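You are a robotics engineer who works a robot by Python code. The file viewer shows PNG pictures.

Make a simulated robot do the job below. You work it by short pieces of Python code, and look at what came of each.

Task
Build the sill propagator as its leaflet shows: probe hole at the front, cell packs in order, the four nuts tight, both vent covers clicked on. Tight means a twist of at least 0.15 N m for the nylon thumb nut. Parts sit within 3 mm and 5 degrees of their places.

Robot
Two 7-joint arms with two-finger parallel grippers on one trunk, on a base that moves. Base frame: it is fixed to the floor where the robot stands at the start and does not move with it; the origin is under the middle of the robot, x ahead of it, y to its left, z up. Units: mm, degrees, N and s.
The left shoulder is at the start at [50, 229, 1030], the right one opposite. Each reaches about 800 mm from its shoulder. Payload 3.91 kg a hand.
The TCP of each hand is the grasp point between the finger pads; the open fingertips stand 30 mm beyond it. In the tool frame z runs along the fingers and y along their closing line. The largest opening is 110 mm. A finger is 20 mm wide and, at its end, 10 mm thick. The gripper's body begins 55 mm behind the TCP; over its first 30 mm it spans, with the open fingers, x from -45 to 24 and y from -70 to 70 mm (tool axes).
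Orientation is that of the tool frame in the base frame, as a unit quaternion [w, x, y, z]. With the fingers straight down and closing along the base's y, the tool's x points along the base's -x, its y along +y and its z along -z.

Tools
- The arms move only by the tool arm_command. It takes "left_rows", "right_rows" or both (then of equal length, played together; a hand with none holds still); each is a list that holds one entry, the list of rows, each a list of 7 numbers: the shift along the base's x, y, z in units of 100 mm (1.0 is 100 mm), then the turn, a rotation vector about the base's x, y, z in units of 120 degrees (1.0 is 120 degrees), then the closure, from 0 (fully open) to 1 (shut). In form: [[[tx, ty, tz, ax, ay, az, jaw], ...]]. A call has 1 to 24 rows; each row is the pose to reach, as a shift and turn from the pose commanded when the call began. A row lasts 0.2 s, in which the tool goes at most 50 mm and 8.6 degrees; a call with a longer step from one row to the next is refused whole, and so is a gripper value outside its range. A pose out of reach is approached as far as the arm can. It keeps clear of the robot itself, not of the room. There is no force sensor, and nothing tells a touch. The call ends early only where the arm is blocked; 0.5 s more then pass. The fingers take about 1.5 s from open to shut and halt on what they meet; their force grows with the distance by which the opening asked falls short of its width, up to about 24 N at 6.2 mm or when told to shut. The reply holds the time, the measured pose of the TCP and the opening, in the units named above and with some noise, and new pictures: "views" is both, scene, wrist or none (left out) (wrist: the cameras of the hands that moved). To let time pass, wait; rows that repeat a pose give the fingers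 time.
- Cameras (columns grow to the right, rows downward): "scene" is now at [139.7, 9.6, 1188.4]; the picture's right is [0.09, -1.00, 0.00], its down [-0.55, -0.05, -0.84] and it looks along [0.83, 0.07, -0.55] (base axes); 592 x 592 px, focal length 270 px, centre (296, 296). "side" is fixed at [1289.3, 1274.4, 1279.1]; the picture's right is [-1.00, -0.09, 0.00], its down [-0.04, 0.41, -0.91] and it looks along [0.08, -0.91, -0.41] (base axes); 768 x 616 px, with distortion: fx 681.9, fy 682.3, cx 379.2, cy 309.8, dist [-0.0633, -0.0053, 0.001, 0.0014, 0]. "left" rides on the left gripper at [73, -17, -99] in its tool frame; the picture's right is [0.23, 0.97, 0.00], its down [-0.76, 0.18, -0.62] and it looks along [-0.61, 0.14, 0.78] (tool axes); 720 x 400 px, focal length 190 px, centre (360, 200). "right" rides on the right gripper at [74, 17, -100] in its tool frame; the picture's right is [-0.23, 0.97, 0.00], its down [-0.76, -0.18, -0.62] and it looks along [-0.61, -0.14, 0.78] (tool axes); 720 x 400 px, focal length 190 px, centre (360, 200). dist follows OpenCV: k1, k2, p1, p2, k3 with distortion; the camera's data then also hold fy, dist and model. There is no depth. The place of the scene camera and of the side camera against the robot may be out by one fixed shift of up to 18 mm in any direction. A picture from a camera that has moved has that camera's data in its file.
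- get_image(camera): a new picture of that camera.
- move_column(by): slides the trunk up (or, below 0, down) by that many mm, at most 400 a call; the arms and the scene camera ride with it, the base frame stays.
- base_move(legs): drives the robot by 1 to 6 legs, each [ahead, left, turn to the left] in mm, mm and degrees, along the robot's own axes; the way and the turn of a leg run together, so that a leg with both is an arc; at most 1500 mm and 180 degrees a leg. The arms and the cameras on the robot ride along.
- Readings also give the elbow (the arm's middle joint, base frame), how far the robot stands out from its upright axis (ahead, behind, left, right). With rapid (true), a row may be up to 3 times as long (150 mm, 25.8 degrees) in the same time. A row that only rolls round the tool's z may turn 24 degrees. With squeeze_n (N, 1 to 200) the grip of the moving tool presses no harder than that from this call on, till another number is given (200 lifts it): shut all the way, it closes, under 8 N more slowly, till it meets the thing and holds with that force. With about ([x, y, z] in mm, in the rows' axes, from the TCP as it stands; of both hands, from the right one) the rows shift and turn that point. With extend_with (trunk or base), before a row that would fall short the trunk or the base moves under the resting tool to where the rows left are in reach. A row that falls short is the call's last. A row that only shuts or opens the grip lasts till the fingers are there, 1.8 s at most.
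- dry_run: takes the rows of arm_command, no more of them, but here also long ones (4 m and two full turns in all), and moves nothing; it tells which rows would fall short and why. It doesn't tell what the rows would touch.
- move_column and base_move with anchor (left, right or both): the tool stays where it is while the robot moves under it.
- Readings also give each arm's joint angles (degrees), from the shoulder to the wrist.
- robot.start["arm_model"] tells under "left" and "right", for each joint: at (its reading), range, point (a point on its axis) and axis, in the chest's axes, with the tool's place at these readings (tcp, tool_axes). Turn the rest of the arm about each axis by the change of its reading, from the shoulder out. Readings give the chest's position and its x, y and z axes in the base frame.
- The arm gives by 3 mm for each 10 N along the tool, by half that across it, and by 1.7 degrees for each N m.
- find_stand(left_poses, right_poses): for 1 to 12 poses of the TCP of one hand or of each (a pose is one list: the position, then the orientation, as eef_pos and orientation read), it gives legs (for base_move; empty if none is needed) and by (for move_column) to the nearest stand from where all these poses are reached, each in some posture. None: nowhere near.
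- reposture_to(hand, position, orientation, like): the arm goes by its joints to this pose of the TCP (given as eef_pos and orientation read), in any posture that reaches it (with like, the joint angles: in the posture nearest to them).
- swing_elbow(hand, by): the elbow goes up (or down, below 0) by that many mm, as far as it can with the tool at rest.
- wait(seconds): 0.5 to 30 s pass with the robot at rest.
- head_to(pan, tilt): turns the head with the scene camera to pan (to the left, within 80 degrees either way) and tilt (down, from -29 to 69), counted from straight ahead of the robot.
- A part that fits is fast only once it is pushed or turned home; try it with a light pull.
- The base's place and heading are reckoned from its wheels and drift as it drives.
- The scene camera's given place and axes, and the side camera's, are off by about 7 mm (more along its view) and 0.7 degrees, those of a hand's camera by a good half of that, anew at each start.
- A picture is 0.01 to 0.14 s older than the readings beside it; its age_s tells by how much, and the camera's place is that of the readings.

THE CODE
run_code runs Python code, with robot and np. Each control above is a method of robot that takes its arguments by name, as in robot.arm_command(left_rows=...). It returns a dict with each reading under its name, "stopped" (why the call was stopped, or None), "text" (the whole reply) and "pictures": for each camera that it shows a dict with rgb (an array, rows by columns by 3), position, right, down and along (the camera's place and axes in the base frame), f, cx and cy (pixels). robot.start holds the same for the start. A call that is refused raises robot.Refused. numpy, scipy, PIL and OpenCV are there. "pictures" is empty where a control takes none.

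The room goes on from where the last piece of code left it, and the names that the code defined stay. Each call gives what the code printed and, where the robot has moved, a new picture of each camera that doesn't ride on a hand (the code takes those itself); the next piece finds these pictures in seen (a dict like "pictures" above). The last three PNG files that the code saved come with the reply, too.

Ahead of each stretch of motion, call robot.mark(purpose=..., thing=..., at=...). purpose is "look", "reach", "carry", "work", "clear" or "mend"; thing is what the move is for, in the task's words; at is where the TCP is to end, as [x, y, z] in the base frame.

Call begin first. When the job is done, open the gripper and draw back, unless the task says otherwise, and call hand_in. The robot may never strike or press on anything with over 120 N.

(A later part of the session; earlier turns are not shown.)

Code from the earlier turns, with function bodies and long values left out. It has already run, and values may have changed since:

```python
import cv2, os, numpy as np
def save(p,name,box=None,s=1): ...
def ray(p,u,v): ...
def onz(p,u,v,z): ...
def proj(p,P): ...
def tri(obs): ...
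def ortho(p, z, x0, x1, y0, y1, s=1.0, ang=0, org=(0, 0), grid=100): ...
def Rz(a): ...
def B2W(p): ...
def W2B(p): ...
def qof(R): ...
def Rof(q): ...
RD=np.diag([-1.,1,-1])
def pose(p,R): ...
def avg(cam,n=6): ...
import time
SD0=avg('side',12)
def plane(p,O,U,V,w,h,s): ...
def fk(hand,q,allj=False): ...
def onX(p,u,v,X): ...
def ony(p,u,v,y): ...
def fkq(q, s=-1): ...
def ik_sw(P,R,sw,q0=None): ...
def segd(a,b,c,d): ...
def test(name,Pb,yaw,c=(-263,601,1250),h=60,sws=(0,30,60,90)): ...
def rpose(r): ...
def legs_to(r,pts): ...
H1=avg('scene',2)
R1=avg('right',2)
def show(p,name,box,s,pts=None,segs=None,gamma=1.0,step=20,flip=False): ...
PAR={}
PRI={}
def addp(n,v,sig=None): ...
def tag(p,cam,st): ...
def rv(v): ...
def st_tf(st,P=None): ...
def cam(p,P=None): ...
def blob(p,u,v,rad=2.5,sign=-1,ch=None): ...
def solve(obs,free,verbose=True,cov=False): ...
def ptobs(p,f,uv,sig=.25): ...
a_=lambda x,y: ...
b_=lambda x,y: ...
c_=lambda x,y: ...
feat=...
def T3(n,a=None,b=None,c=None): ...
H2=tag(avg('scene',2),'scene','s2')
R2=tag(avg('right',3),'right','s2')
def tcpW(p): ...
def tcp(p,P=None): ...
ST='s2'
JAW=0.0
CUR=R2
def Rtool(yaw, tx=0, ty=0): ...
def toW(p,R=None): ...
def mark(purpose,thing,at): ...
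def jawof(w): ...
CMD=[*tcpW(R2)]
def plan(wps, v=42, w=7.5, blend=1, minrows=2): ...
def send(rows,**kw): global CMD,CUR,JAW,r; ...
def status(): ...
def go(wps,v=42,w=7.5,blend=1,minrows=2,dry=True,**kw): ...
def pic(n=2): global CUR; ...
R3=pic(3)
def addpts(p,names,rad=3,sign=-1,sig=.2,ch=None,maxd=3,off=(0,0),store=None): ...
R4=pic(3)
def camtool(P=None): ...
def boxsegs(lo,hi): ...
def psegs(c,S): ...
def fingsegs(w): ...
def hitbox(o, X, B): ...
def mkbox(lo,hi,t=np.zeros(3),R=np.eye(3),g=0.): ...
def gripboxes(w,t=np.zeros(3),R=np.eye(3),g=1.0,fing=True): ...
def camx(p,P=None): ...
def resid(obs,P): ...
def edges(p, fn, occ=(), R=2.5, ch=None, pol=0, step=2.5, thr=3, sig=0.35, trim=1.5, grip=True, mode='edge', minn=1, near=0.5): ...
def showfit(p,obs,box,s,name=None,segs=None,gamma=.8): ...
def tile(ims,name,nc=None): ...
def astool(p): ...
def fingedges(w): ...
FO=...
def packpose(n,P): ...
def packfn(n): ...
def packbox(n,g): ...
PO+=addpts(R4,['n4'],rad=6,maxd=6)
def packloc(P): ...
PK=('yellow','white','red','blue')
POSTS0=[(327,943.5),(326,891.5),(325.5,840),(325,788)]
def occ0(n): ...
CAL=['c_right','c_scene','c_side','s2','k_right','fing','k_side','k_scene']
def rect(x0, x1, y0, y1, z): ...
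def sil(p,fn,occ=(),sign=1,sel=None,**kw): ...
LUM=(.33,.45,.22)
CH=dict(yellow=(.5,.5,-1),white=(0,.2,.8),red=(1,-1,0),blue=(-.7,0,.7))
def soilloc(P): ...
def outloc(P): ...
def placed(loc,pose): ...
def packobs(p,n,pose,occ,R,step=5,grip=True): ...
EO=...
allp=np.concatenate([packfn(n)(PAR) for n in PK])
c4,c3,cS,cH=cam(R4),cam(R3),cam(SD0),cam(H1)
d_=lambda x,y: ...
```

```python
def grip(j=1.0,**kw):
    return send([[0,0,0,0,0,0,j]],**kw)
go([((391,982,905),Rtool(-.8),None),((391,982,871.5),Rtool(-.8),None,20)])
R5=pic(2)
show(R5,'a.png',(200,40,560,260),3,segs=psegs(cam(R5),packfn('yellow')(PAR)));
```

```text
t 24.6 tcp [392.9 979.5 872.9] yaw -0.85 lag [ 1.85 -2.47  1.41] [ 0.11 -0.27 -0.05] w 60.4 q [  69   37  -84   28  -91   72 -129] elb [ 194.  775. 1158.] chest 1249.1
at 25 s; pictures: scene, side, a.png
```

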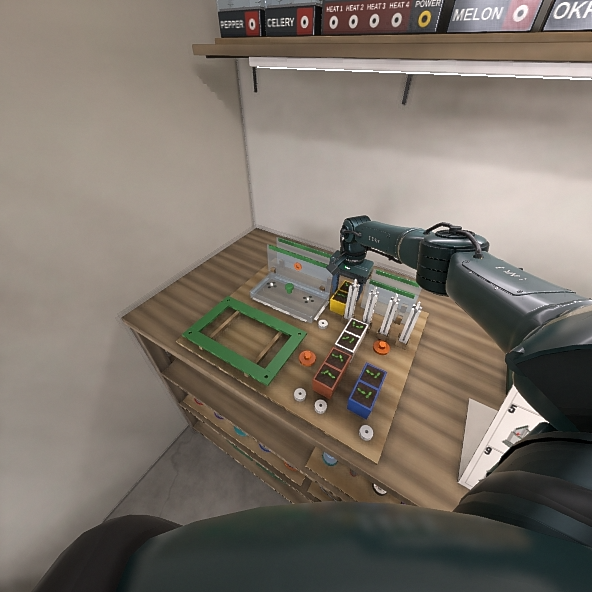

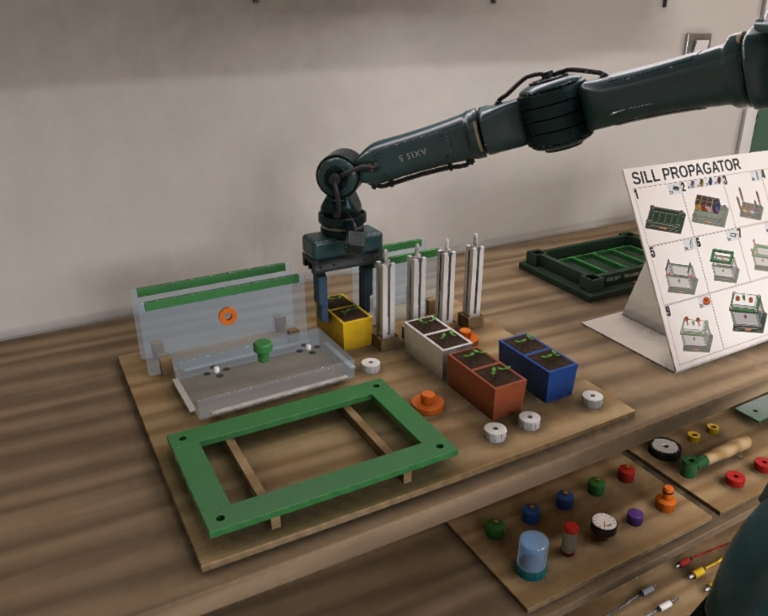

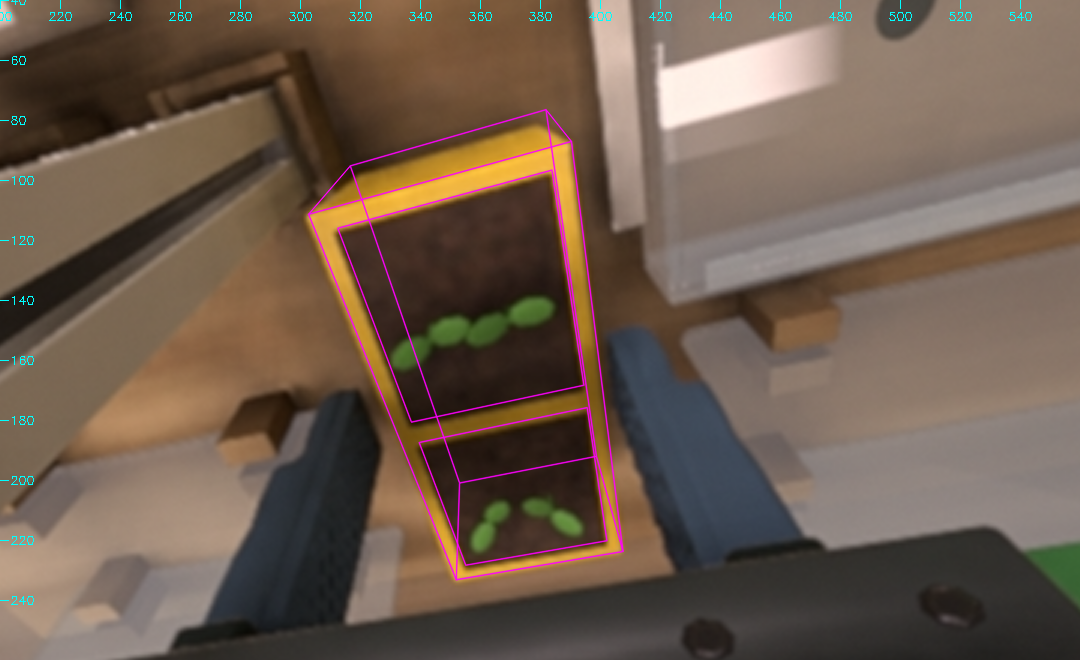

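```python
def shiftrow(d,dr=(0,0,0),j=None):
    A,b=st_tf(ST); return [*map(float,A.T@np.array(d,float)/100),*map(float,A.T@np.array(dr,float)/120),JAW if j is None else j]
send([shiftrow((-.5,2.2,-1)),shiftrow((-.5,2.2,-1),j=1.0)])
R6=pic(2)
show(R6,'a.png',(260,60,480,260),3,segs=psegs(cam(R6),packfn('yellow')(PAR)));
```

```text
t 25.8 tcp [390.3 982.4 872.7] yaw -0.9 lag [-0.17 -1.84  2.24] [ 0.15 -0.22 -0.1 ] w 48.3 q [  69   37  -84   27  -92   72 -129] elb [ 191.  776. 1156.] chest 1249.1
at 26 s; pictures: scene, side, a.png
```

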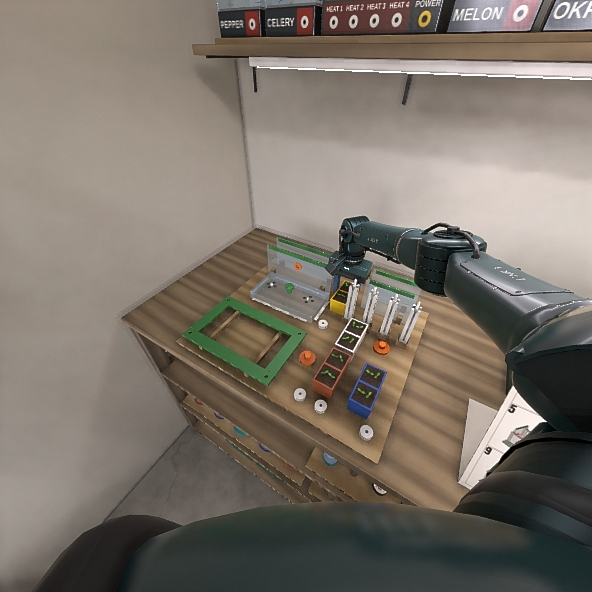

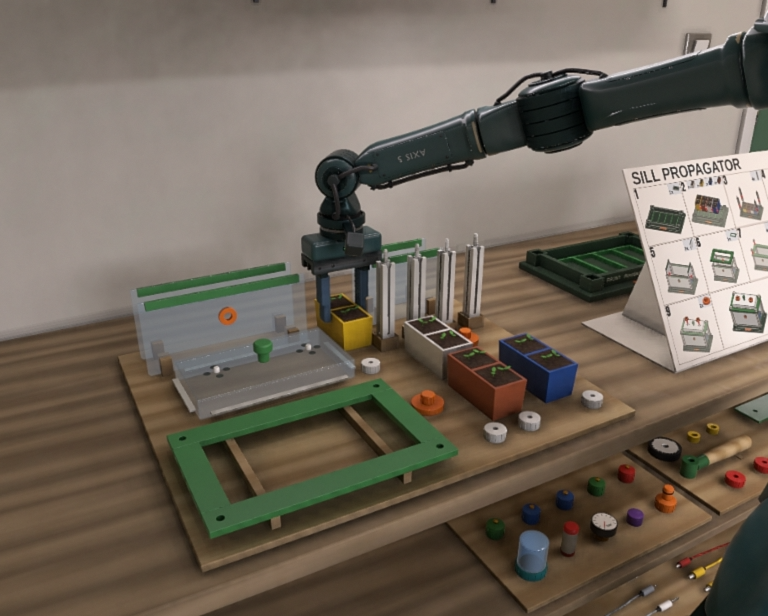

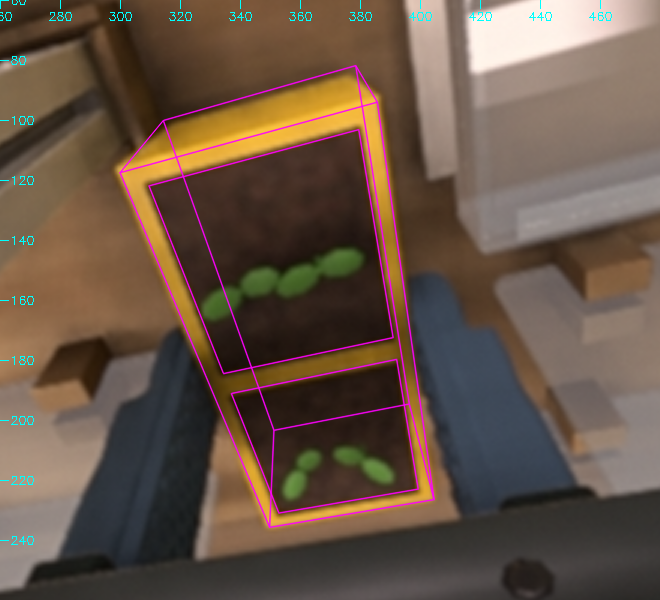

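```python
mark('carry','yellow cell pack',(420,470,880))
go([((391,983,900),Rtool(-.8),None,25),((391,983,1045),Rtool(-.8),None),((392,760,1050),Rtool(0),None),((400,560,1020),Rtool(0),None)],v=46)
R7=pic(4); show(R7,'a.png',(0,0,480,280),3,gamma=.7);
```

```text
t 29.3 tcp [ 401.8  558.8 1018.9] yaw 0.04 lag [ 1.79 -1.24 -1.1 ] [-0.08 -0.29  0.04] w 48.3 q [  80  111  -92   82  -85   79 -149] elb [ 140.  425. 1262.] chest 1249.1
at 29 s; pictures: scene, side, a.png
```

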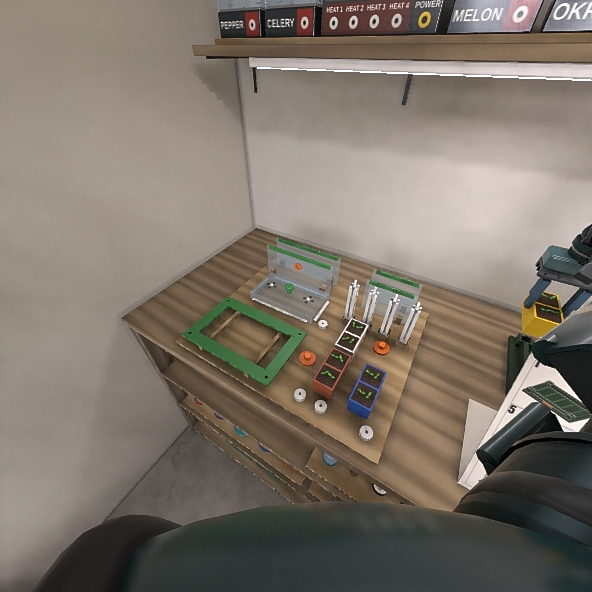

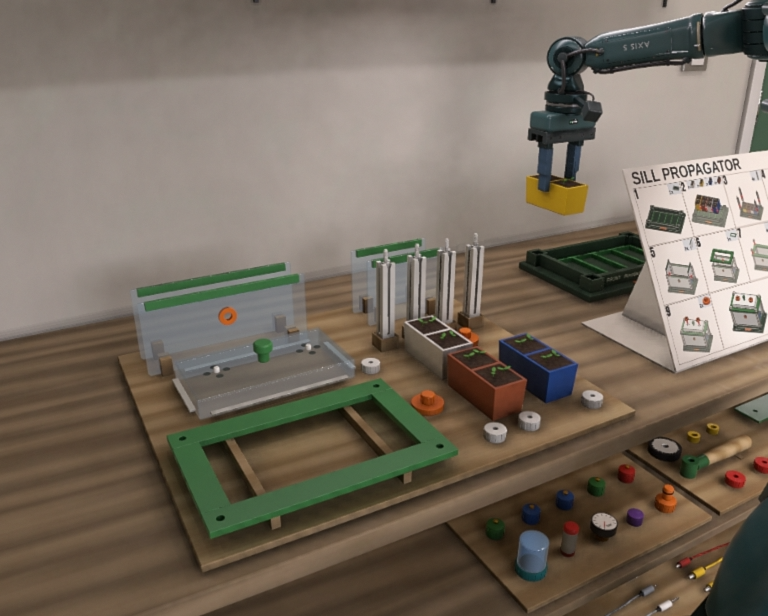

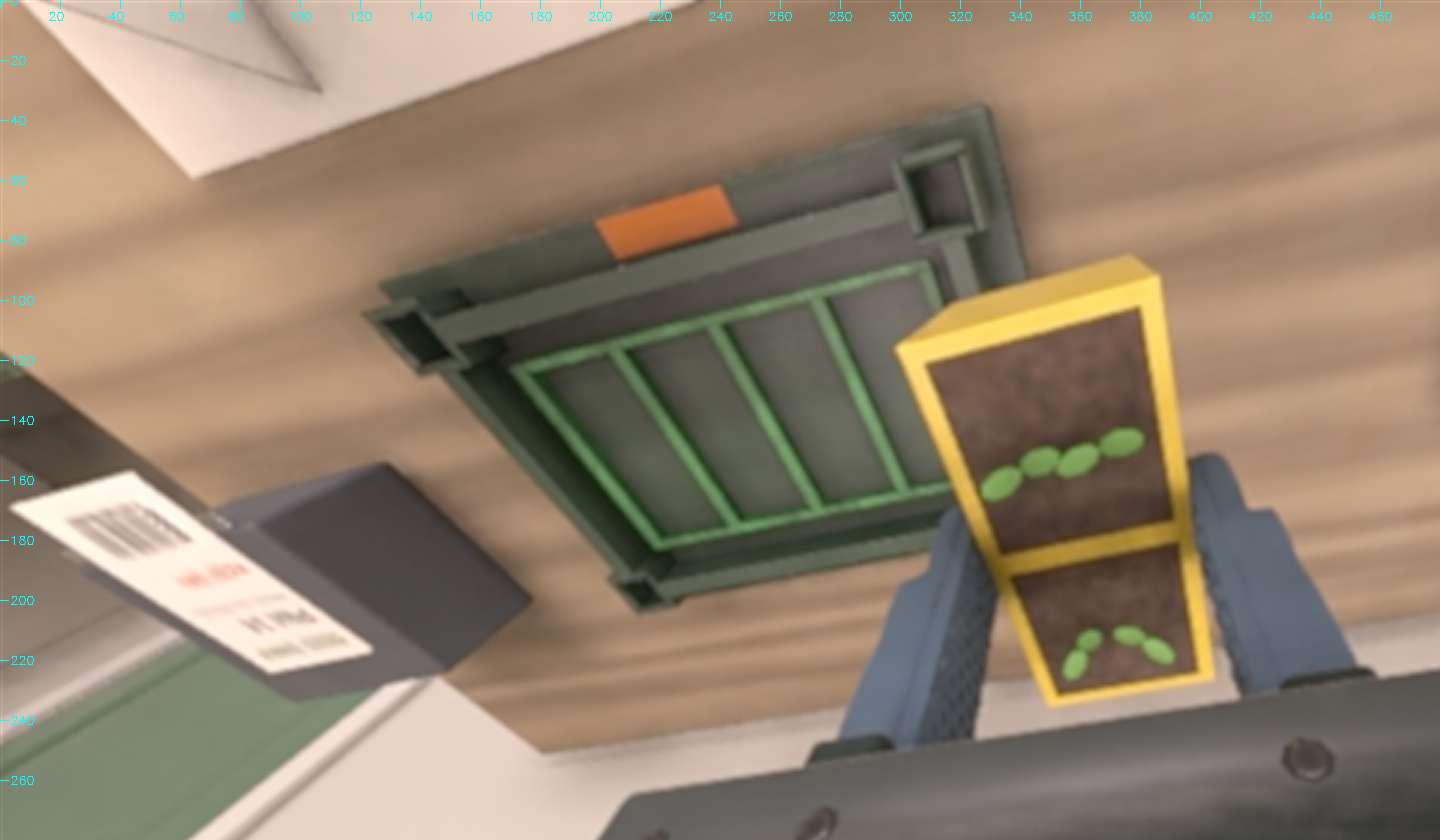

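```python
tile([show(SD0,None,(510,222,660,312),7,gamma=.55,step=10),show(R7,None,(115,25,345,210),4.6,gamma=.6,step=10)],'a.png',1)
show(R3,'b.png',(0,55,160,195),6,gamma=.6,step=10);
```

```text
at 29 s; pictures: a.png, b.png
```

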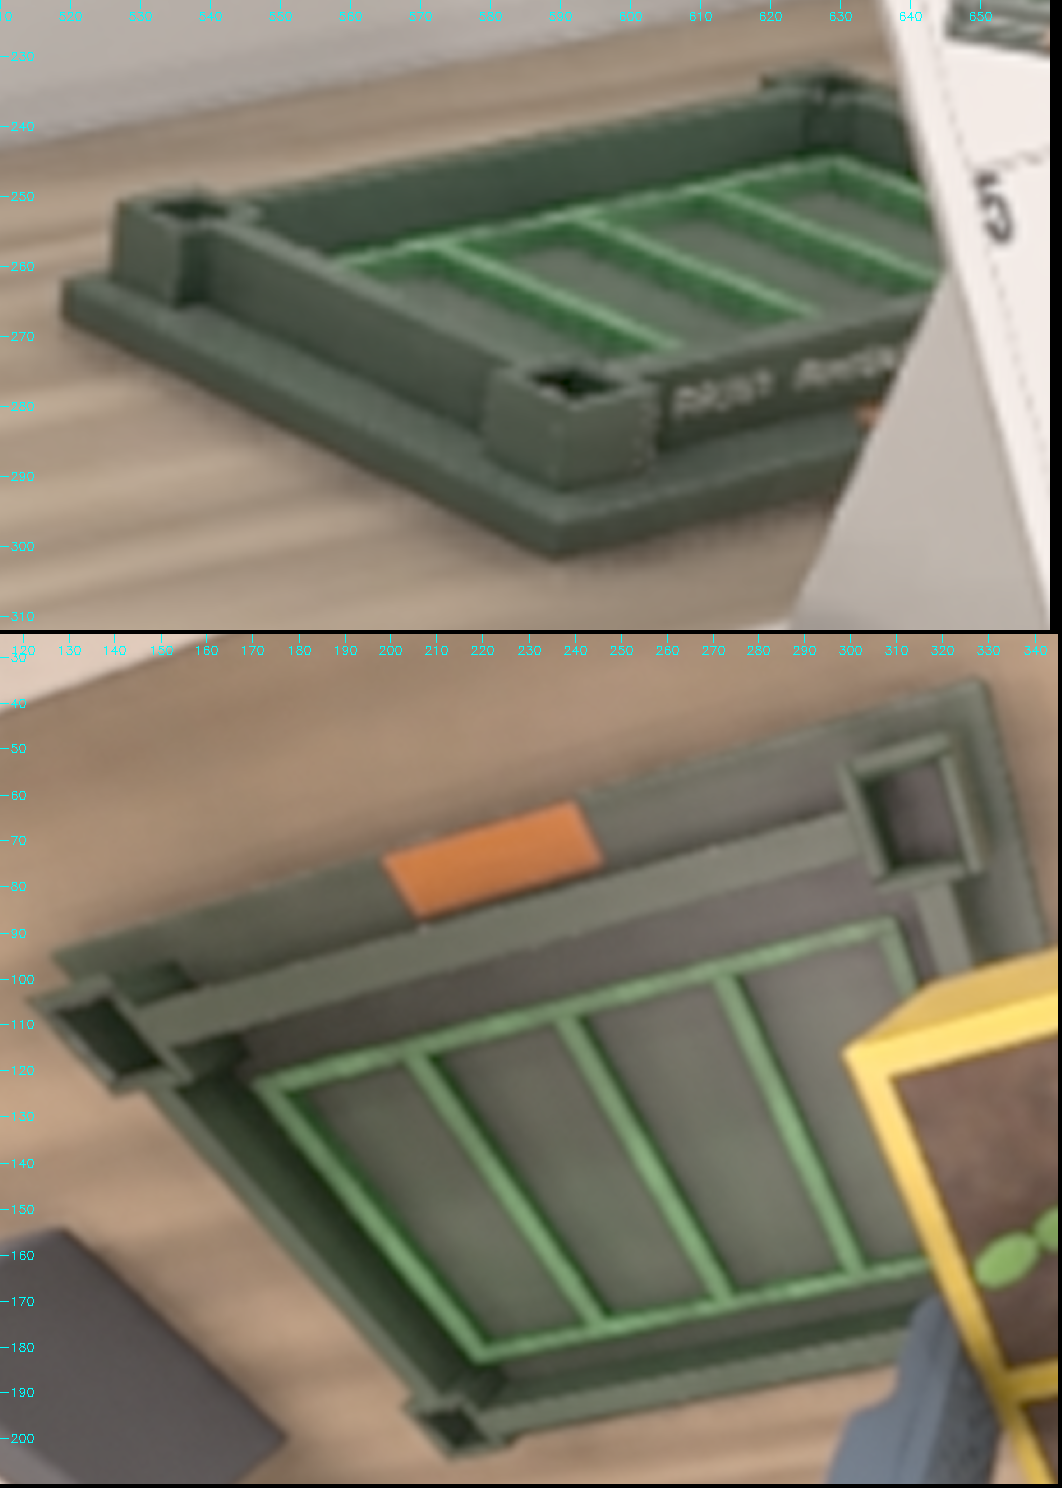

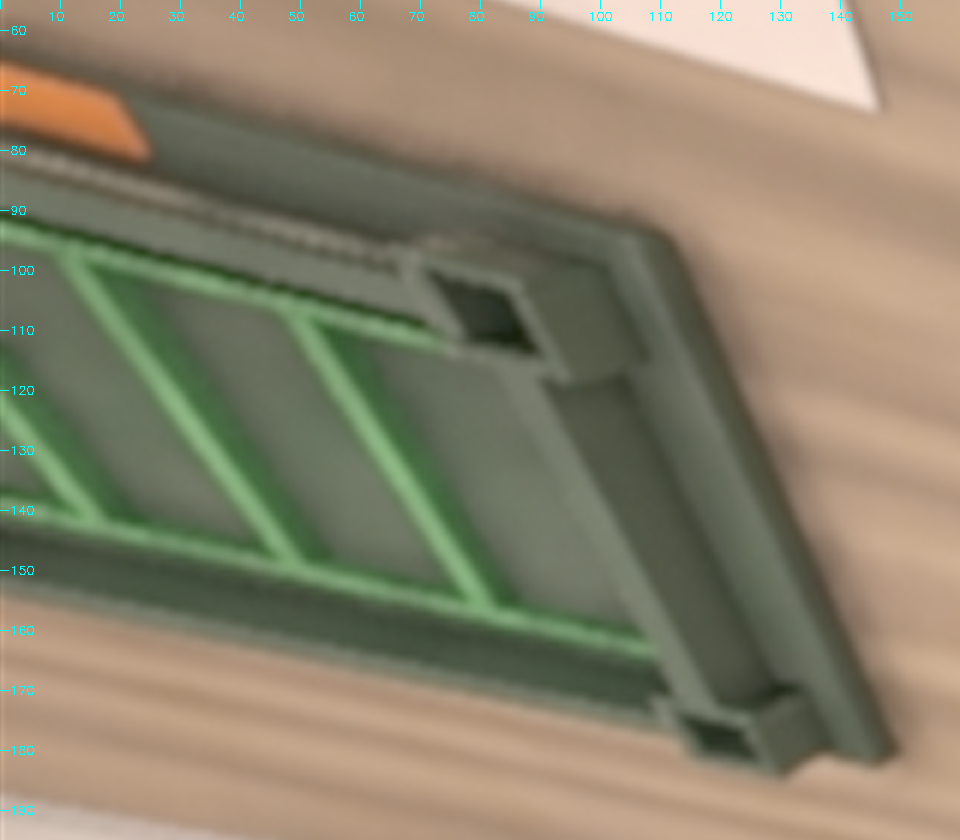

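```python
c7,c3,cS=cam(R7),cam(R3),cam(SD0)
s_=lambda x,y:(510+x/7,222+y/7); e_=lambda x,y:(115+x/4.6,25+(y-634)/4.6); f_=lambda x,y:(x/6,55+y/6)
def T(n,*ob): X,e=tri([(c,*uv) for c,uv in ob]); print(n,X,e); return X
T('sock FL',(c7,e_(912,812)),(c3,f_(478,312)),(cS,s_(570,382)))
T('sock BL',(c3,f_(718,738)),(cS,s_(187,207)))
T('sock BR',(c7,e_(455,1427)),(cS,s_(822,85)))
T('rib1 back',(c7,e_(856,1272)),(c3,f_(484,610)),(cS,s_(440,244)))
T('rib2 back',(c7,e_(727,1298)),(c3,f_(292,568)),(cS,s_(582,215)))
T('rib3 back',(c7,e_(602,1325)),(c3,f_(92,522)),(cS,s_(716,188)))
T('rib4 back',(c7,e_(483,1354)),(cS,s_(838,161)))
T('rib1 front',(c7,e_(724,974)),(c3,f_(300,313)))
T('rib2 front',(c7,e_(566,1015)),(c3,f_(72,256)))
T('flange FL',(c7,e_(986,680)),(c3,f_(640,236)),(cS,s_(560,517)))
T('flange BL',(c3,f_(880,763)),(cS,s_(64,284)))
T('flange BL bot',(c3,f_(902,748)),(cS,s_(62,316)))
T('tab',(c7,e_(575,800)),(c3,f_(116,96))); T('tab2',(c7,e_(602,862)),(c3,f_(153,160)))
for z in (815,820,825): print(z,onz(c7,*e_(886,928),z),onz(c7,*e_(266,1085),z),onz(c7,*e_(48,957),z-6),onz(c7,*e_(105,1038),z+17))
```

```text
sock FL [331.3 516.7 837.2] [1.3, 1.9, 0.8]
sock BL [478.7 515.9 838.9] [0.7, 0.7]
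sock BR [480.4 259.3 834.6] [1.1, 1.1]
rib1 back [457.8 439.2 821.1] [1.5, 1.1, 0.5]
rib2 back [456.1 386.2 821.4] [2.1, 1.0, 1.2]
rib3 back [455.7 331.6 820.4] [2.4, 1.4, 1.1]
rib4 back [458.5 276.3 818.7] [0.9, 0.9]
rib1 front [356.1 442.5 820. ] [0.8, 0.8]
rib2 front [355.2 388.8 819.8] [0.6, 0.6]
flange FL [308.8 540.9 811.6] [2.2, 1.9, 1.5]
flange BL [501.1 539.1 812.8] [0.3, 0.3]
flange BL bot [499.  540.8 804.1] [0.2, 0.2]
tab [306.9 420.1 810.9] [1.2, 1.2]
tab2 [322.1 419.9 812.4] [0.6, 0.6]
815 [357.4 494.3 815. ] [351.5 276.  815. ] [304.  236.3 809. ] [327.3 256.9 832. ]
820 [357.  495.6 820. ] [351.1 281.  820. ] [304.4 241.8 814. ] [327.3 262.5 837. ]
825 [356.5 497.  825. ] [350.8 285.9 825. ] [304.8 247.3 819. ] [327.4 268.1 842. ]
at 29 s; pictures: none, as the robot has not moved
```

```python
addp('tray',[405,389,-.8],[10,10,2]); addp('tz',[811.5,820,837,802],5)      # flange top, rib top, socket top, bench
addp('td',[96,150,75,125,12.3,16.5,51,53.5,2],[3,3,.2,.2,1,1,2,1,.7])     # flange x,y; socket x,y; opening; outer; rib x; pitch; rib half
addp('tab',[-97,-81,30,.5],[3,3,3,1])
def traypose(P): return np.array([P['tray'][0],P['tray'][1],0]),Rz(P['tray'][2])
def sockloc(P):
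    d=P['td']; return np.concatenate([rect(sx*d[2]-d[4],sx*d[2]+d[4],sy*d[3]-d[4],sy*d[3]+d[4],P['tz'][2]) for sx in (-1,1) for sy in (-1,1)])
def bayloc(P):
    d=P['td']; return np.concatenate([rect(-d[6]+d[8],d[6]-d[8],(k-2)*d[7]+d[8],(k-1)*d[7]-d[8],P['tz'][1]) for k in range(4)])
def ribout(P): d=P['td']; return rect(-d[6]-d[8],d[6]+d[8],-2*d[7]-d[8],2*d[7]+d[8],P['tz'][1])
def flangeloc(P): d=P['td']; return boxsegs((-d[0],-d[1],P['tz'][3]),(d[0],d[1],P['tz'][0]))
def tabloc(P): a=P['tab']; return rect(a[0],a[1],-a[2],a[2],P['tz'][0]+a[3])
def traywalls(g=1.):
    t,R=traypose(PAR); d=PAR['td']; z=PAR['tz']; B=[]
    for s in (-1,1):
        B.append(mkbox((s*75-6,-108,z[0]),(s*75+6,108,z[2]),t,R,g)); B.append(mkbox((-58,s*125-6,z[0]),(58,s*125+6,z[2]),t,R,g))
    return B
def traysocks(g=1.):
    t,R=traypose(PAR); d=PAR['td']; z=PAR['tz']
    return [mkbox((sx*75-16.5,sy*125-16.5,z[0]),(sx*75+16.5,sy*125+16.5,z[2]),t,R,g) for sx in (-1,1) for sy in (-1,1)]
Rl=rv([0,30,0])
LEAF=[(np.array([152,400,935.]),Rl,np.array([6,222,158.])),mkbox((120,235,800),(205,565,1000))]
def trayobs(p,occ=(),R=2,step=5,parts='sbft'):
    occ=list(occ)+LEAF; o=[]
    if 's' in parts: o+=edges(p,placed(sockloc,traypose),occ,R=R,ch=LUM,pol=-1,step=3,sig=.35,thr=2)
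    if 'b' in parts:
        o+=edges(p,placed(bayloc,traypose),occ+traywalls()+traysocks(),R=R,ch=(.2,.8,0),pol=-1,step=step,sig=.35,thr=2.5)
        o+=edges(p,placed(ribout,traypose),occ+traywalls()+traysocks(),R=R,ch=(.2,.8,0),pol=1,step=step,sig=.35,thr=2.5)
    if 'f' in parts: o+=sil(p,placed(flangeloc,traypose),occ+traywalls()+traysocks(),sign=-1,R=R,ch=(.8,.2,0),step=step,sig=.4,thr=4)
    if 't' in parts: o+=edges(p,placed(tabloc,traypose),occ+traywalls()+traysocks(),R=R,ch=(1,0,0),pol=1,step=3,sig=.3,thr=6)
    return o
# frame
addp('frame',[127,1156,-.8,828.5],[10,10,2,5]); addp('fd',[90,140,53,112,8],3)
def framepose(P): f=P['frame']; return np.array([f[0],f[1],f[3]]),Rz(f[2])
def frout(P): d=P['fd']; return boxsegs((-d[0],-d[1],-d[4]),(d[0],d[1],0))
HOLES=dict(hFR=(-75,-125),hBR=(75,-125),hFL=(-75,125),hBL=(75,125))
def held_box(p,lo,hi,g=1.5): return mkbox(lo,hi,*tcp(p),g)
addp('taper',[3],2)
def outloc(P):
    l,w,h=P['pk']; S=boxsegs((-l/2,-w/2,0),(l/2,w/2,h)); b=S[...,2]==0
    S[b,:2]-=np.sign(S[b,:2])*P['taper'][0]; return S
def packbox(n,g):
    l,w,h=PAR['pk']; return mkbox((-l/2,-w/2,0),(l/2,w/2,h),*packpose(n,PAR),g)
PAR['zb'][0]=805.5; PAR['pk'][2]=49; PAR['rim'][2]=.3; PRI['rim']=(np.array([3,3,.3]),np.array([1,1,.3]))
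def occ0(n): return [packbox(m,1.5) for m in PK if m!=n]+[mkbox((x-15,y-15,800),(x+15,y+15,960)) for x,y in POSTS0]
YH=lambda p:[held_box(p,(-55,-26,18),(52,26,68))]
JIT=[p['jit'] for p in (R3,R4,R5,R7)]
for it,Rr in enumerate((3,2,1.5)):
    EO=[];TO=[];FRO=[]
    for p in (R1,R2,R3,R4,SD0,H1,H2):
        for n in PK: EO+=packobs(p,n,lambda P,n=n:packpose(n,P),occ0(n),min(Rr,2),step=6)
    EO+=packobs(R5,'yellow',lambda P:packpose('yellow',P),[],Rr,step=6)
    for p in (R1,R2,R3,SD0,H1,H2): FRO+=sil(p,placed(frout,framepose),R=Rr,ch=(-1,.6,0),step=8,sig=.4)
    TO=trayobs(R7,YH(R7),Rr)+trayobs(R3,(),Rr)+trayobs(SD0,(),min(Rr,2),parts='sf')+trayobs(R2,(),Rr)+trayobs(R4,(),Rr,parts='f')
    solve(PO+FO+EO+TO+FRO,list(feat)+CAL+list(PK)+['pk','zb','rim','taper','tray','tz','td','tab','frame','fd']+JIT,verbose=(it==2) or ['tray'])
trall=lambda:np.concatenate([placed(f,traypose)(PAR) for f in (sockloc,bayloc,ribout,flangeloc,tabloc)])
tile([showfit(R7,TO,(115,25,345,210),4.6,segs=trall(),gamma=.6),showfit(R3,TO,(0,55,160,195),4,segs=trall(),gamma=.6)],'a.png',2)
```

```text
tray [406.02 389.31  -1.12] +- [0.45 0.35 0.06]
n 2231 med px 0.186 rms 0.435
tray [405.84 389.11  -1.14] +- [0.45 0.35 0.05]
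n 2258 med px 0.182 rms 0.389
n1 [ 57.38 790.29 820.87] +- [0.35 0.31 0.88]
n2 [ 59.1  893.8  820.68] +- [0.37 0.29 0.87]
n3 [ 59.76 945.85 820.48] +- [0.38 0.28 0.87]
n4 [276.64 996.18 820.2 ] +- [0.29 0.22 0.82]
hFR [  50.94 1030.81  830.05] +- [0.41 0.29 0.86]
hBR [ 200.93 1028.87  830.38] +- [0.41 0.26 0.86]
hFL [  54.22 1280.63  829.85] +- [0.45 0.37 0.83]
hBL [ 204.42 1278.49  829.85] +- [0.52 0.38 0.85]
c_right [-0.8  -0.24  3.81 -0.06 -0.32  0.22] +- [0.11 0.42 0.65 0.04 0.03 0.02]
c_scene [-11.09  10.01  -0.52   0.21   0.01  -0.48] +- [1.02 1.24 0.82 0.12 0.1  0.05]
c_side [-10.79   8.11  -9.66   0.13   0.44   0.14] +- [0.88 0.85 0.8  0.04 0.06 0.03]
s2 [-0.59  1.55 -0.14] +- [0.17 0.29 0.03]
k_right [ 0.1  -0.43 -0.09] +- [0.09 0.12 0.16]
fing [ 0.74  9.58 29.57] +- [0.14 0.1  0.65]
k_side [-0.01 -0.47 -0.55] +- [0.1  0.39 0.4 ]
k_scene [-0.01 -0.86 -0.61] +- [0.1  0.35 0.38]
yellow [391.86 982.32  -0.53] +- [0.28 0.22 0.08]
white [250.38 903.41  -0.82] +- [0.25 0.18 0.13]
red [136.3  904.91  -0.78] +- [0.24 0.16 0.12]
blue [135.15 820.17  -0.8 ] +- [0.23 0.18 0.11]
pk [104.35  49.3   47.16] +- [0.15 0.11 0.26]
zb [810.04] +- [0.79]
rim [ 4.22  2.98 -0.64] +- [0.05 0.04 0.12]
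taper [2.87] +- [0.11]
tray [405.87 388.87  -1.15] +- [0.45 0.35 0.05]
tz [814.16 824.62 838.9  802.67] +- [0.87 0.79 0.79 0.78]
td [ 99.65 149.27  75.33 125.37  10.    16.5   52.37  53.23   3.12] +- [0.14 0.26 0.11 0.13 0.08 1.   0.08 0.07 0.04]
tab [-98.45 -81.01  30.84   1.43] +- [0.14 3.   0.16 0.39]
frame [ 128.04 1154.55   -0.72  829.71] +- [0.34 0.23 0.06 0.79]
fd [ 89.37 139.43  53.   112.     9.31] +- [0.13 0.15 3.   3.   0.27]
j1 [ 0.26  0.33  0.57 -0.02 -0.05  0.01] +- [0.11 0.1  0.11 0.01 0.02 0.01]
j2 [ 0.07 -0.02 -0.09  0.04  0.   -0.04] +- [0.11 0.11 0.13 0.02 0.02 0.02]
j3 [-0.54 -0.01 -0.21  0.    0.02 -0.  ] +- [0.12 0.12 0.13 0.02 0.02 0.02]
j5 [-0.02 -0.11 -0.09 -0.    0.   -0.02] +- [0.14 0.14 0.14 0.02 0.02 0.02]
n 2242 med px 0.182 rms 0.352
at 29 s; pictures: a.png
```

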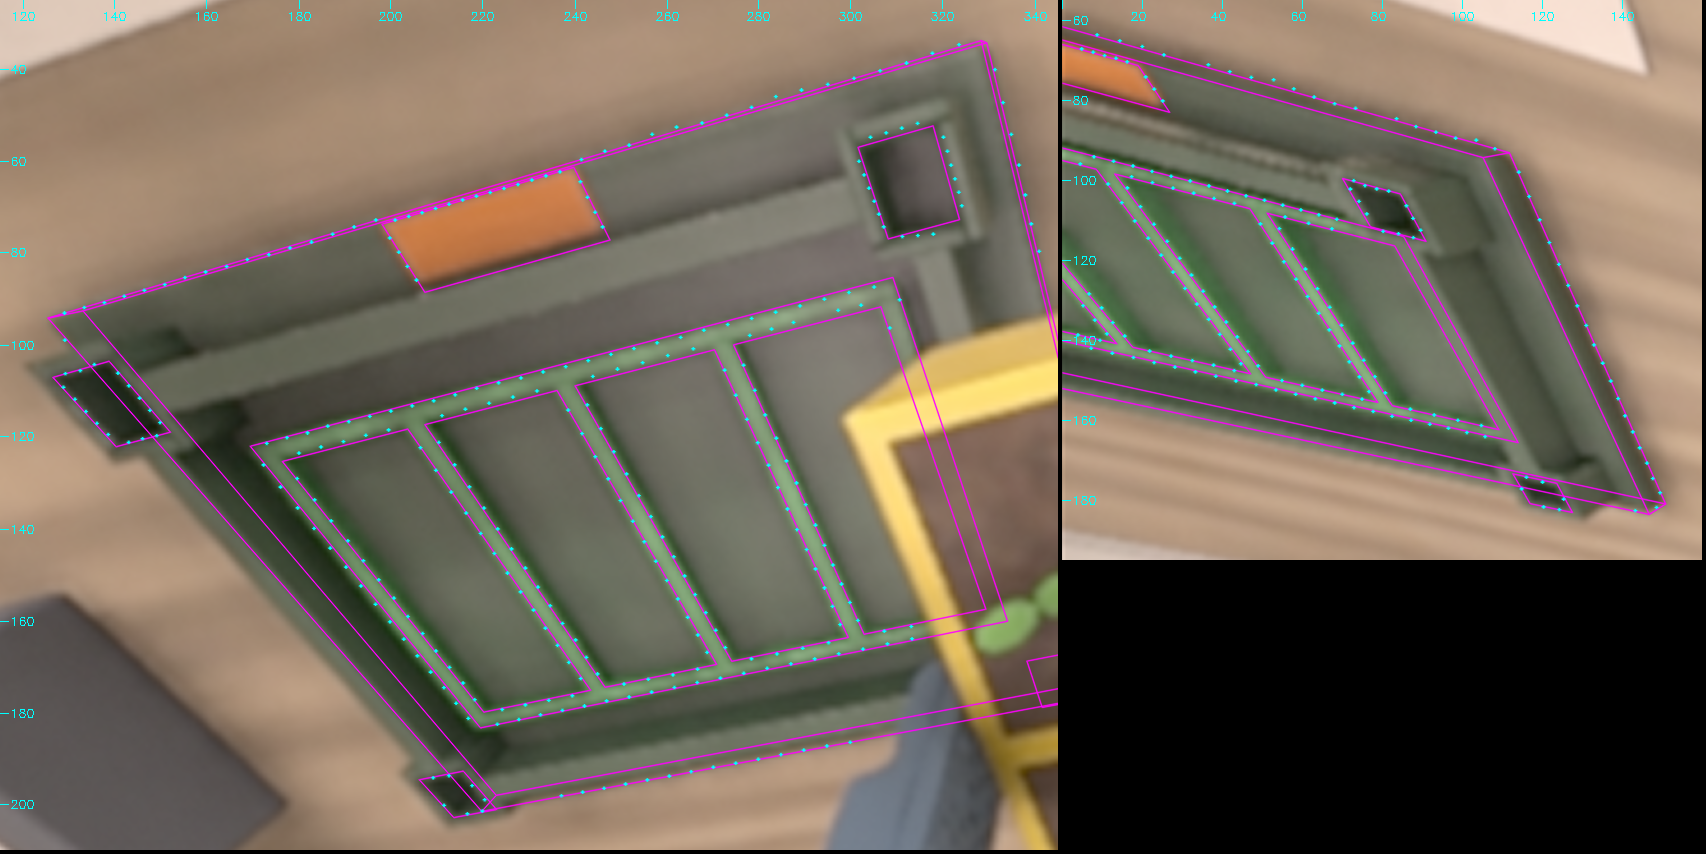

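```python
def inhand(n):   # pose of a held part in the tool frame (part z up when the tool points down)
    return lambda P:(P[n][:3],RD@rv(P[n][3:]))
def inworld(n,p):
    def f(P):
        t,R=tcp(p,P); a,B=inhand(n)(P); return t+R@a,R@B
    return f
t,R=tcp(R6); a,B=packpose('yellow',PAR)
addp('hy',[*(R.T@(a-t)),0,0,0],[3,3,3,2,2,2]); print(PAR['hy'])
SD7=tag(avg('side',4),'side',None); T7=astool(R7)
for Rr in (3,2,1.5):
    HO=packobs(T7,'yellow',inhand('hy'),[],Rr,step=4,grip='all')
    HS=sil(SD7,placed(outloc,inworld('hy',R7)),gripboxes(48,*tcp(R7)),R=Rr,ch=CH['yellow'],step=3)
    solve(HO+HS,['hy'],verbose=Rr<2)
tile([showfit(T7,HO,(290,75,415,245),5,segs=placed(outloc,inhand('hy'))(PAR)),showfit(SD7,[],(515,165,600,225),10,segs=placed(outloc,inworld('hy',R7))(PAR))],'a.png')
```

```text
[-1.3 -0.4 62.7  0.   0.   0. ]
hy [-0.67  0.01 61.83 -0.21  0.25  0.33] +- [0.09 0.21 0.09 0.27 0.09 0.05]
n 200 med px 0.253 rms 0.365
at 29 s; pictures: a.png
```

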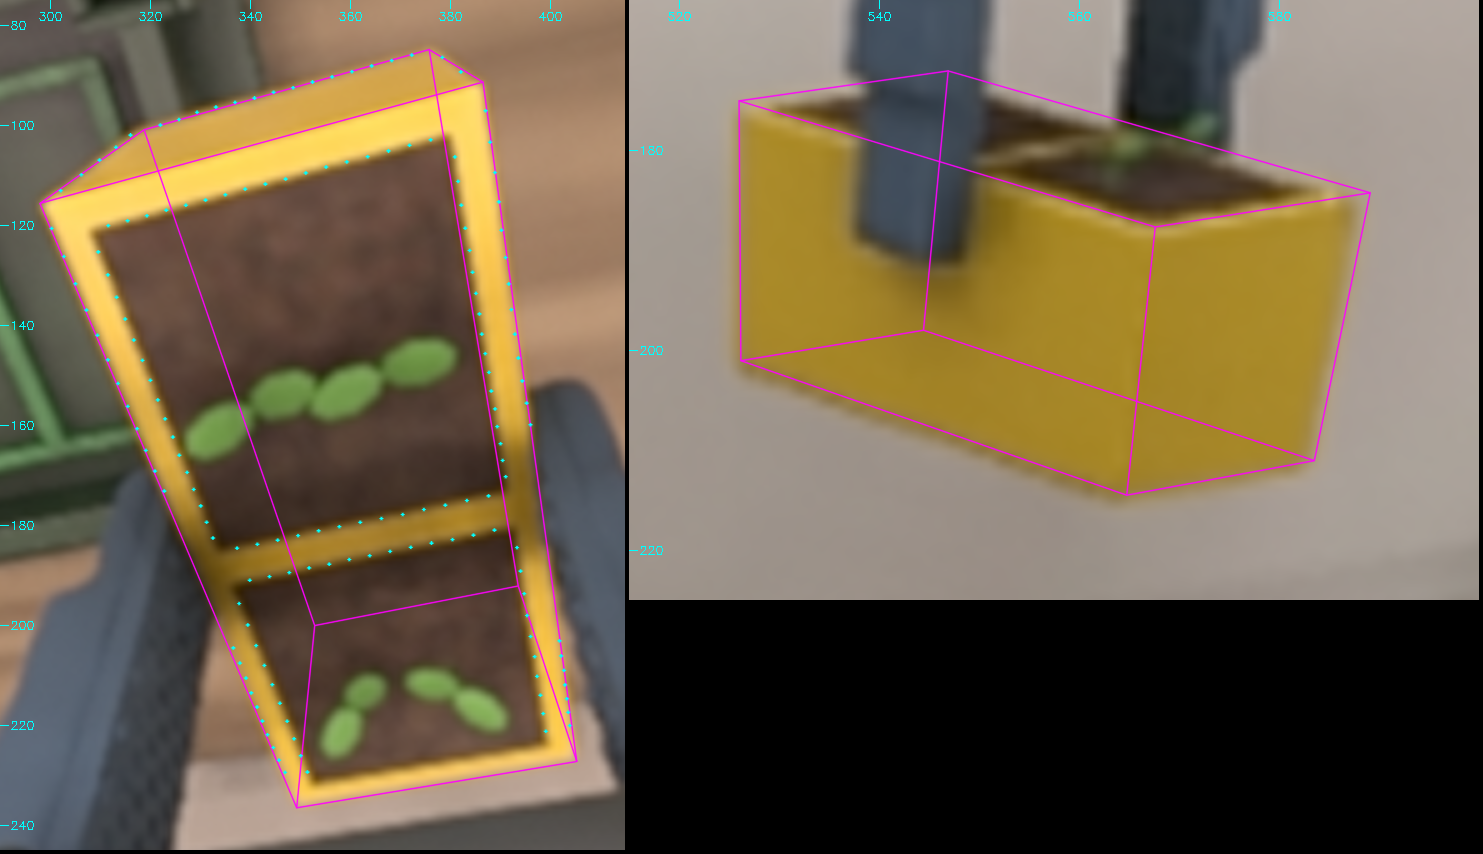

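```python
def traypt(x,y,z): t,R=traypose(PAR); return t+R@np.array([x,y,z],float)
def tcp_for(n,pos,Rp):  # tool pose that puts held part n at pos,Rp
    a,B=inhand(n)(PAR); R=Rp@B.T; return np.array(pos)-R@a,R
def bay(k,z): return traypt(0,(1.5-k)*PAR['td'][7],z)
pt,Rt=tcp_for('hy',bay(0,814),traypose(PAR)[1]); print(pt)
Ry=Rtool(PAR['tray'][2]-.33); pt=bay(0,878.5)+[-.7,0,0]
go([(pt+[0,0,70],Ry,None),(pt+[0,0,22],Ry,None,25)])
R8=pic(3); show(R8,'a.png',(60,0,480,280),3,gamma=.6,segs=psegs(cam(R8),trall()));
```

```text
[406.5 468.5 875.8]
t 30.9 tcp [408.6 468.  901.6] yaw -1.49 lag [ 1.81 -0.72  1.1 ] [-0.27 -0.09 -0.01] w 48.3 q [  86  107 -122   64  -71   59 -167] elb [ 150.  436. 1244.] chest 1249.2
at 31 s; pictures: scene, side, a.png
```

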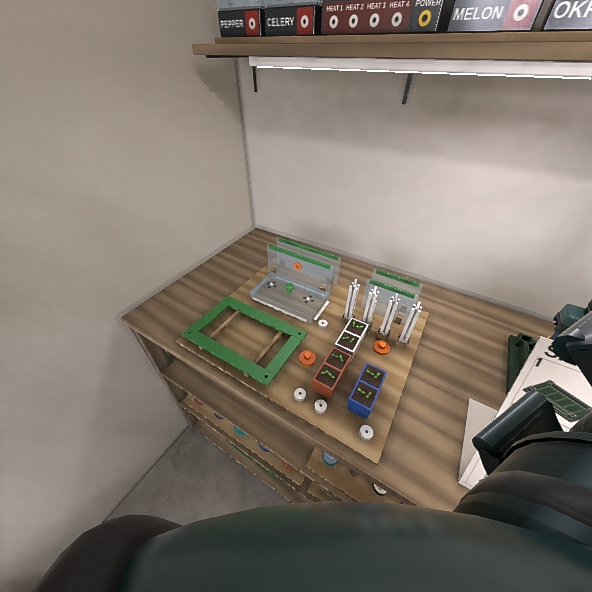

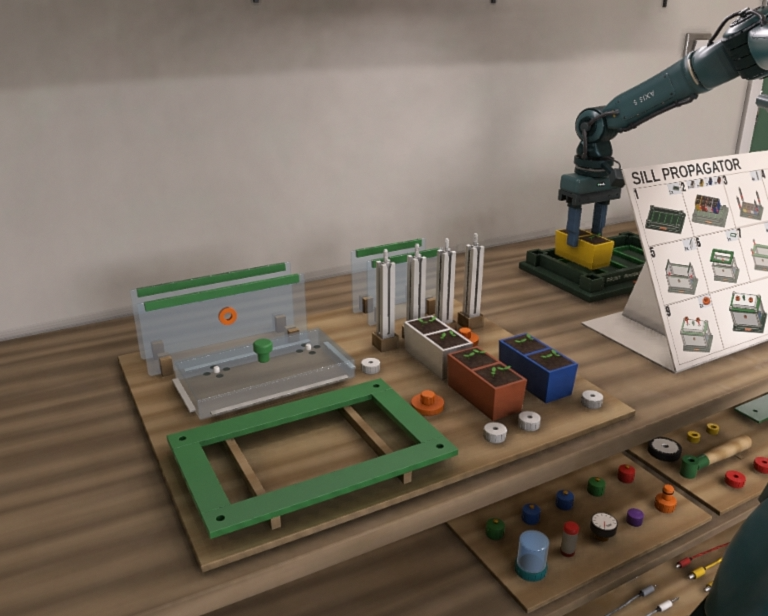

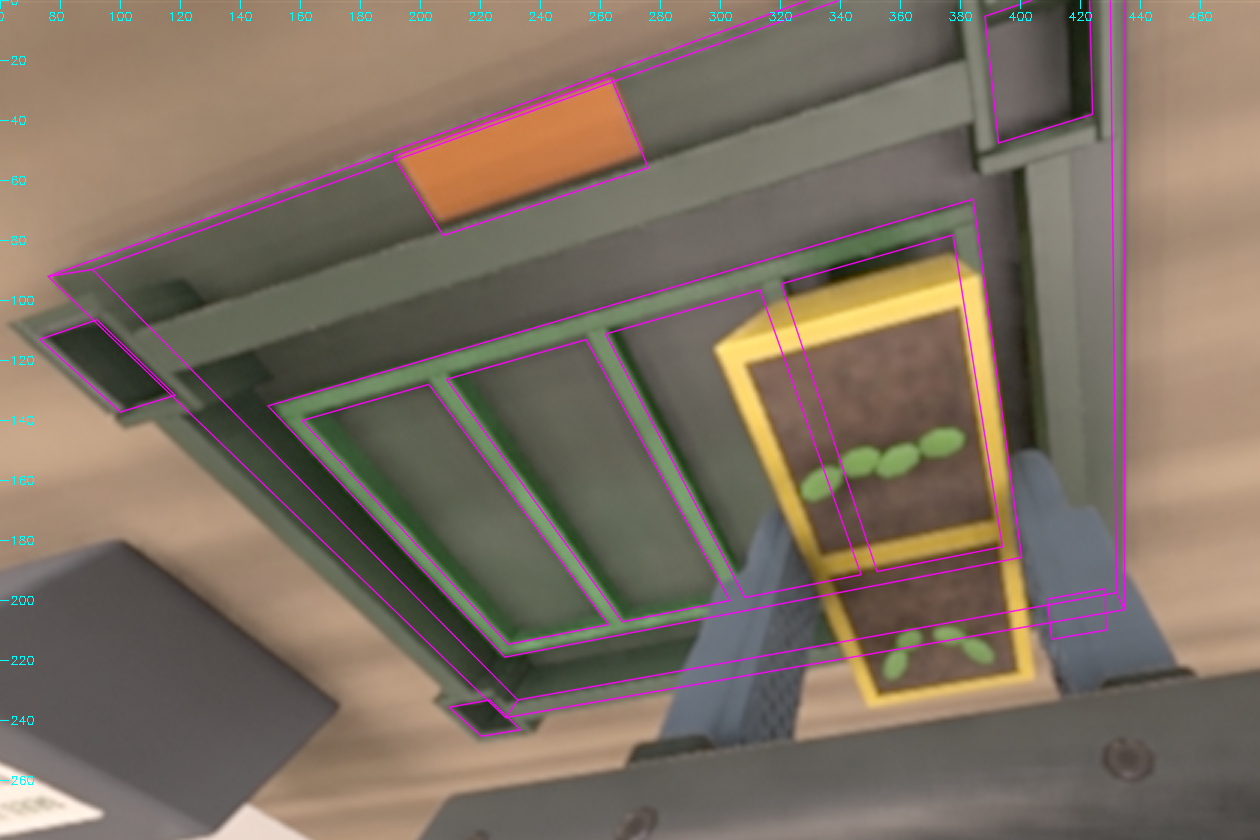

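```python
TO8=trayobs(R8,YH(R8),2); solve(TO+TO8,['tray','tz','td','tab'],verbose=['tray','tz','td'])
def lag(): 
    A,b=st_tf(ST); return A@(tcpW(CUR)[0]-CMD[0])
pt=bay(0,877)+[-.7,0,0]; e=lag(); print(pt,e)
go([(pt-e+[0,0,12],Ry,None,15),(pt-e,Ry,None,8)])
R9=pic(2); show(R9,'a.png',(240,20,480,260),4,gamma=.6,segs=psegs(cam(R9),trall()));
```

```text
tray [405.91 389.39  -1.26] +- [0.05 0.06 0.01]
tz [814.55 824.75 838.75 802.9 ] +- [0.31 0.08 0.09 0.12]
td [ 99.52 149.1   75.36 124.99   9.92  16.5   52.03  52.95   3.05] +- [0.08 0.13 0.06 0.07 0.04 1.   0.05 0.03 0.03]
n 980 med px 0.264 rms 0.541
[407.  468.8 877. ] [ 1.8 -0.7  1.1]
t 31.9 tcp [406.4 468.6 879.3] yaw -1.5 lag [ 1.31 -0.96  3.4 ] [ 0.04 -0.16 -0.03] w 48.3 q [  88  104 -130   61  -65   54 -169] elb [ 160.  448. 1238.] chest 1248.2
at 32 s; pictures: scene, side, a.png
```

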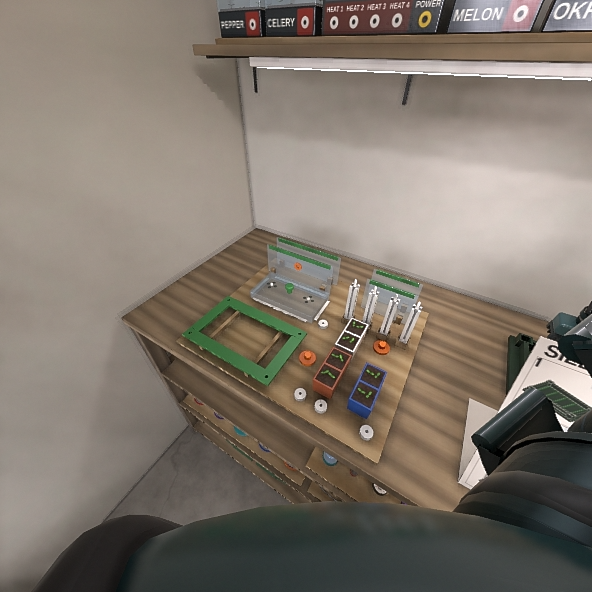

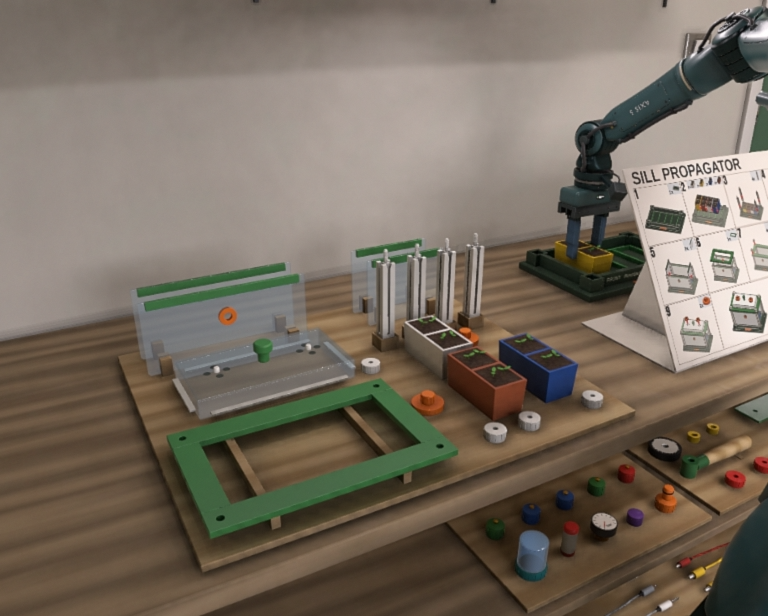

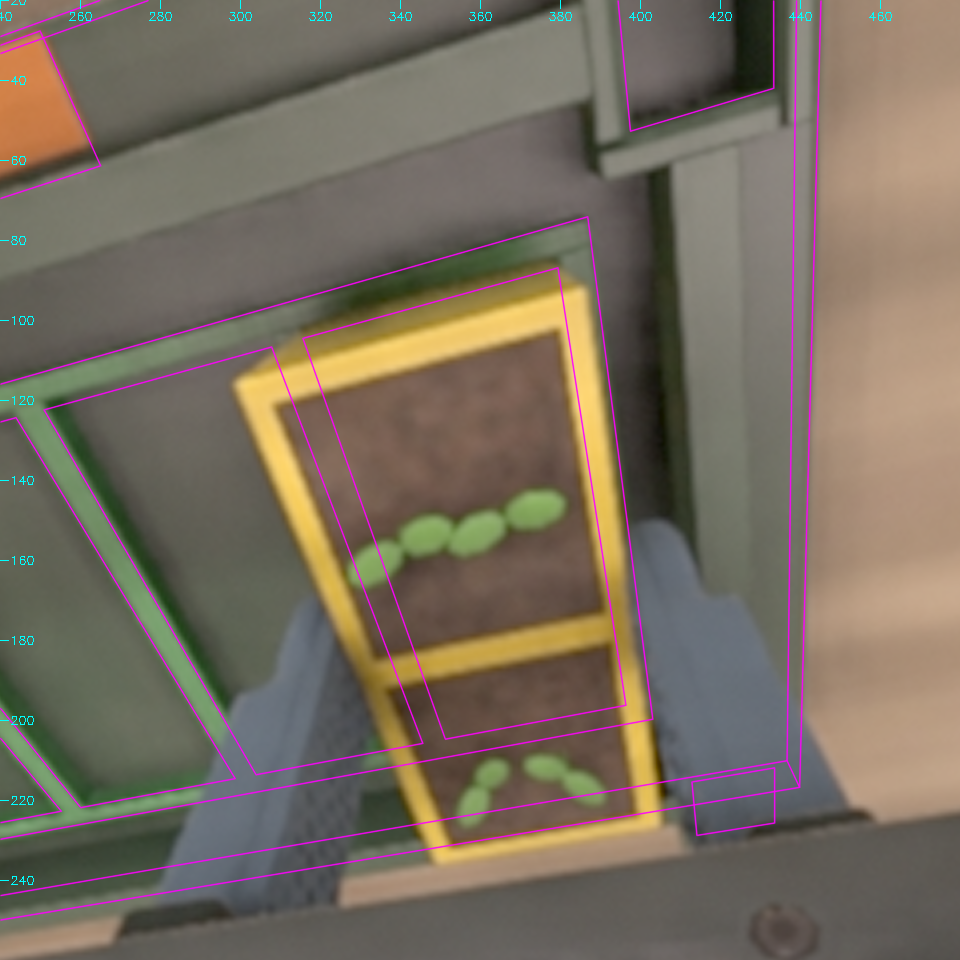

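```python
mark('clear','yellow cell pack',pt+[0,0,150])
send([shiftrow((0,0,1.5)),shiftrow((0,0,1.5),j=jawof(60))])
go([(pt-e+[0,0,25],Ry,None,25),(pt+[0,10,90],Ry,None),((380,600,1040),Rtool(0),None)])
R10=pic(3)
addp('ty',[*bay(0,814.5),0,0,PAR['tray'][2]],[5,5,5,3,3,3])
def free6(n): return lambda P:(P[n][:3],rv(P[n][3:]))
SD10=tag(avg('side',2),'side',None)
for Rr in (3,1.5):
    o=edges(R10,placed(soilloc,free6('ty')),R=Rr,ch=LUM,pol=-1,step=3)+edges(SD10,placed(soilloc,free6('ty')),R=1.5,ch=LUM,pol=-1,step=3)
    solve(o,['ty'],verbose=Rr<2)
print(bay(0,814.5))
show(R10,'a.png',(100,20,400,230),4,gamma=.6,segs=psegs(cam(R10),np.concatenate([trall(),placed(soilloc,free6('ty'))(PAR)])));
```

```text
t 32.7 tcp [406.  470.6 877. ] yaw -1.47 lag [ 0.86  1.1  -0.4 ] [-0.12 -0.12  0.01] w 60.3 q [  88  104 -131   61  -65   54 -169] elb [ 160.  446. 1236.] chest 1248.0
t 34.4 tcp [ 381.5  598.3 1040.5] yaw -0.15 lag [ 1.47 -1.73  0.54] [-0.26 -0.05 -0.15] w 60.3 q [  82  110  -90   90  -88   83 -140] elb [ 141.  424. 1263.] chest 1251.6
ty [407.86 469.84 817.33   1.05   0.39  -1.57] +- [0.23 0.32 0.16 0.34 0.23 0.26]
n 89 med px 0.094 rms 0.163
[407.7 468.8 814.5]
at 34 s; pictures: scene, side, a.png
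```

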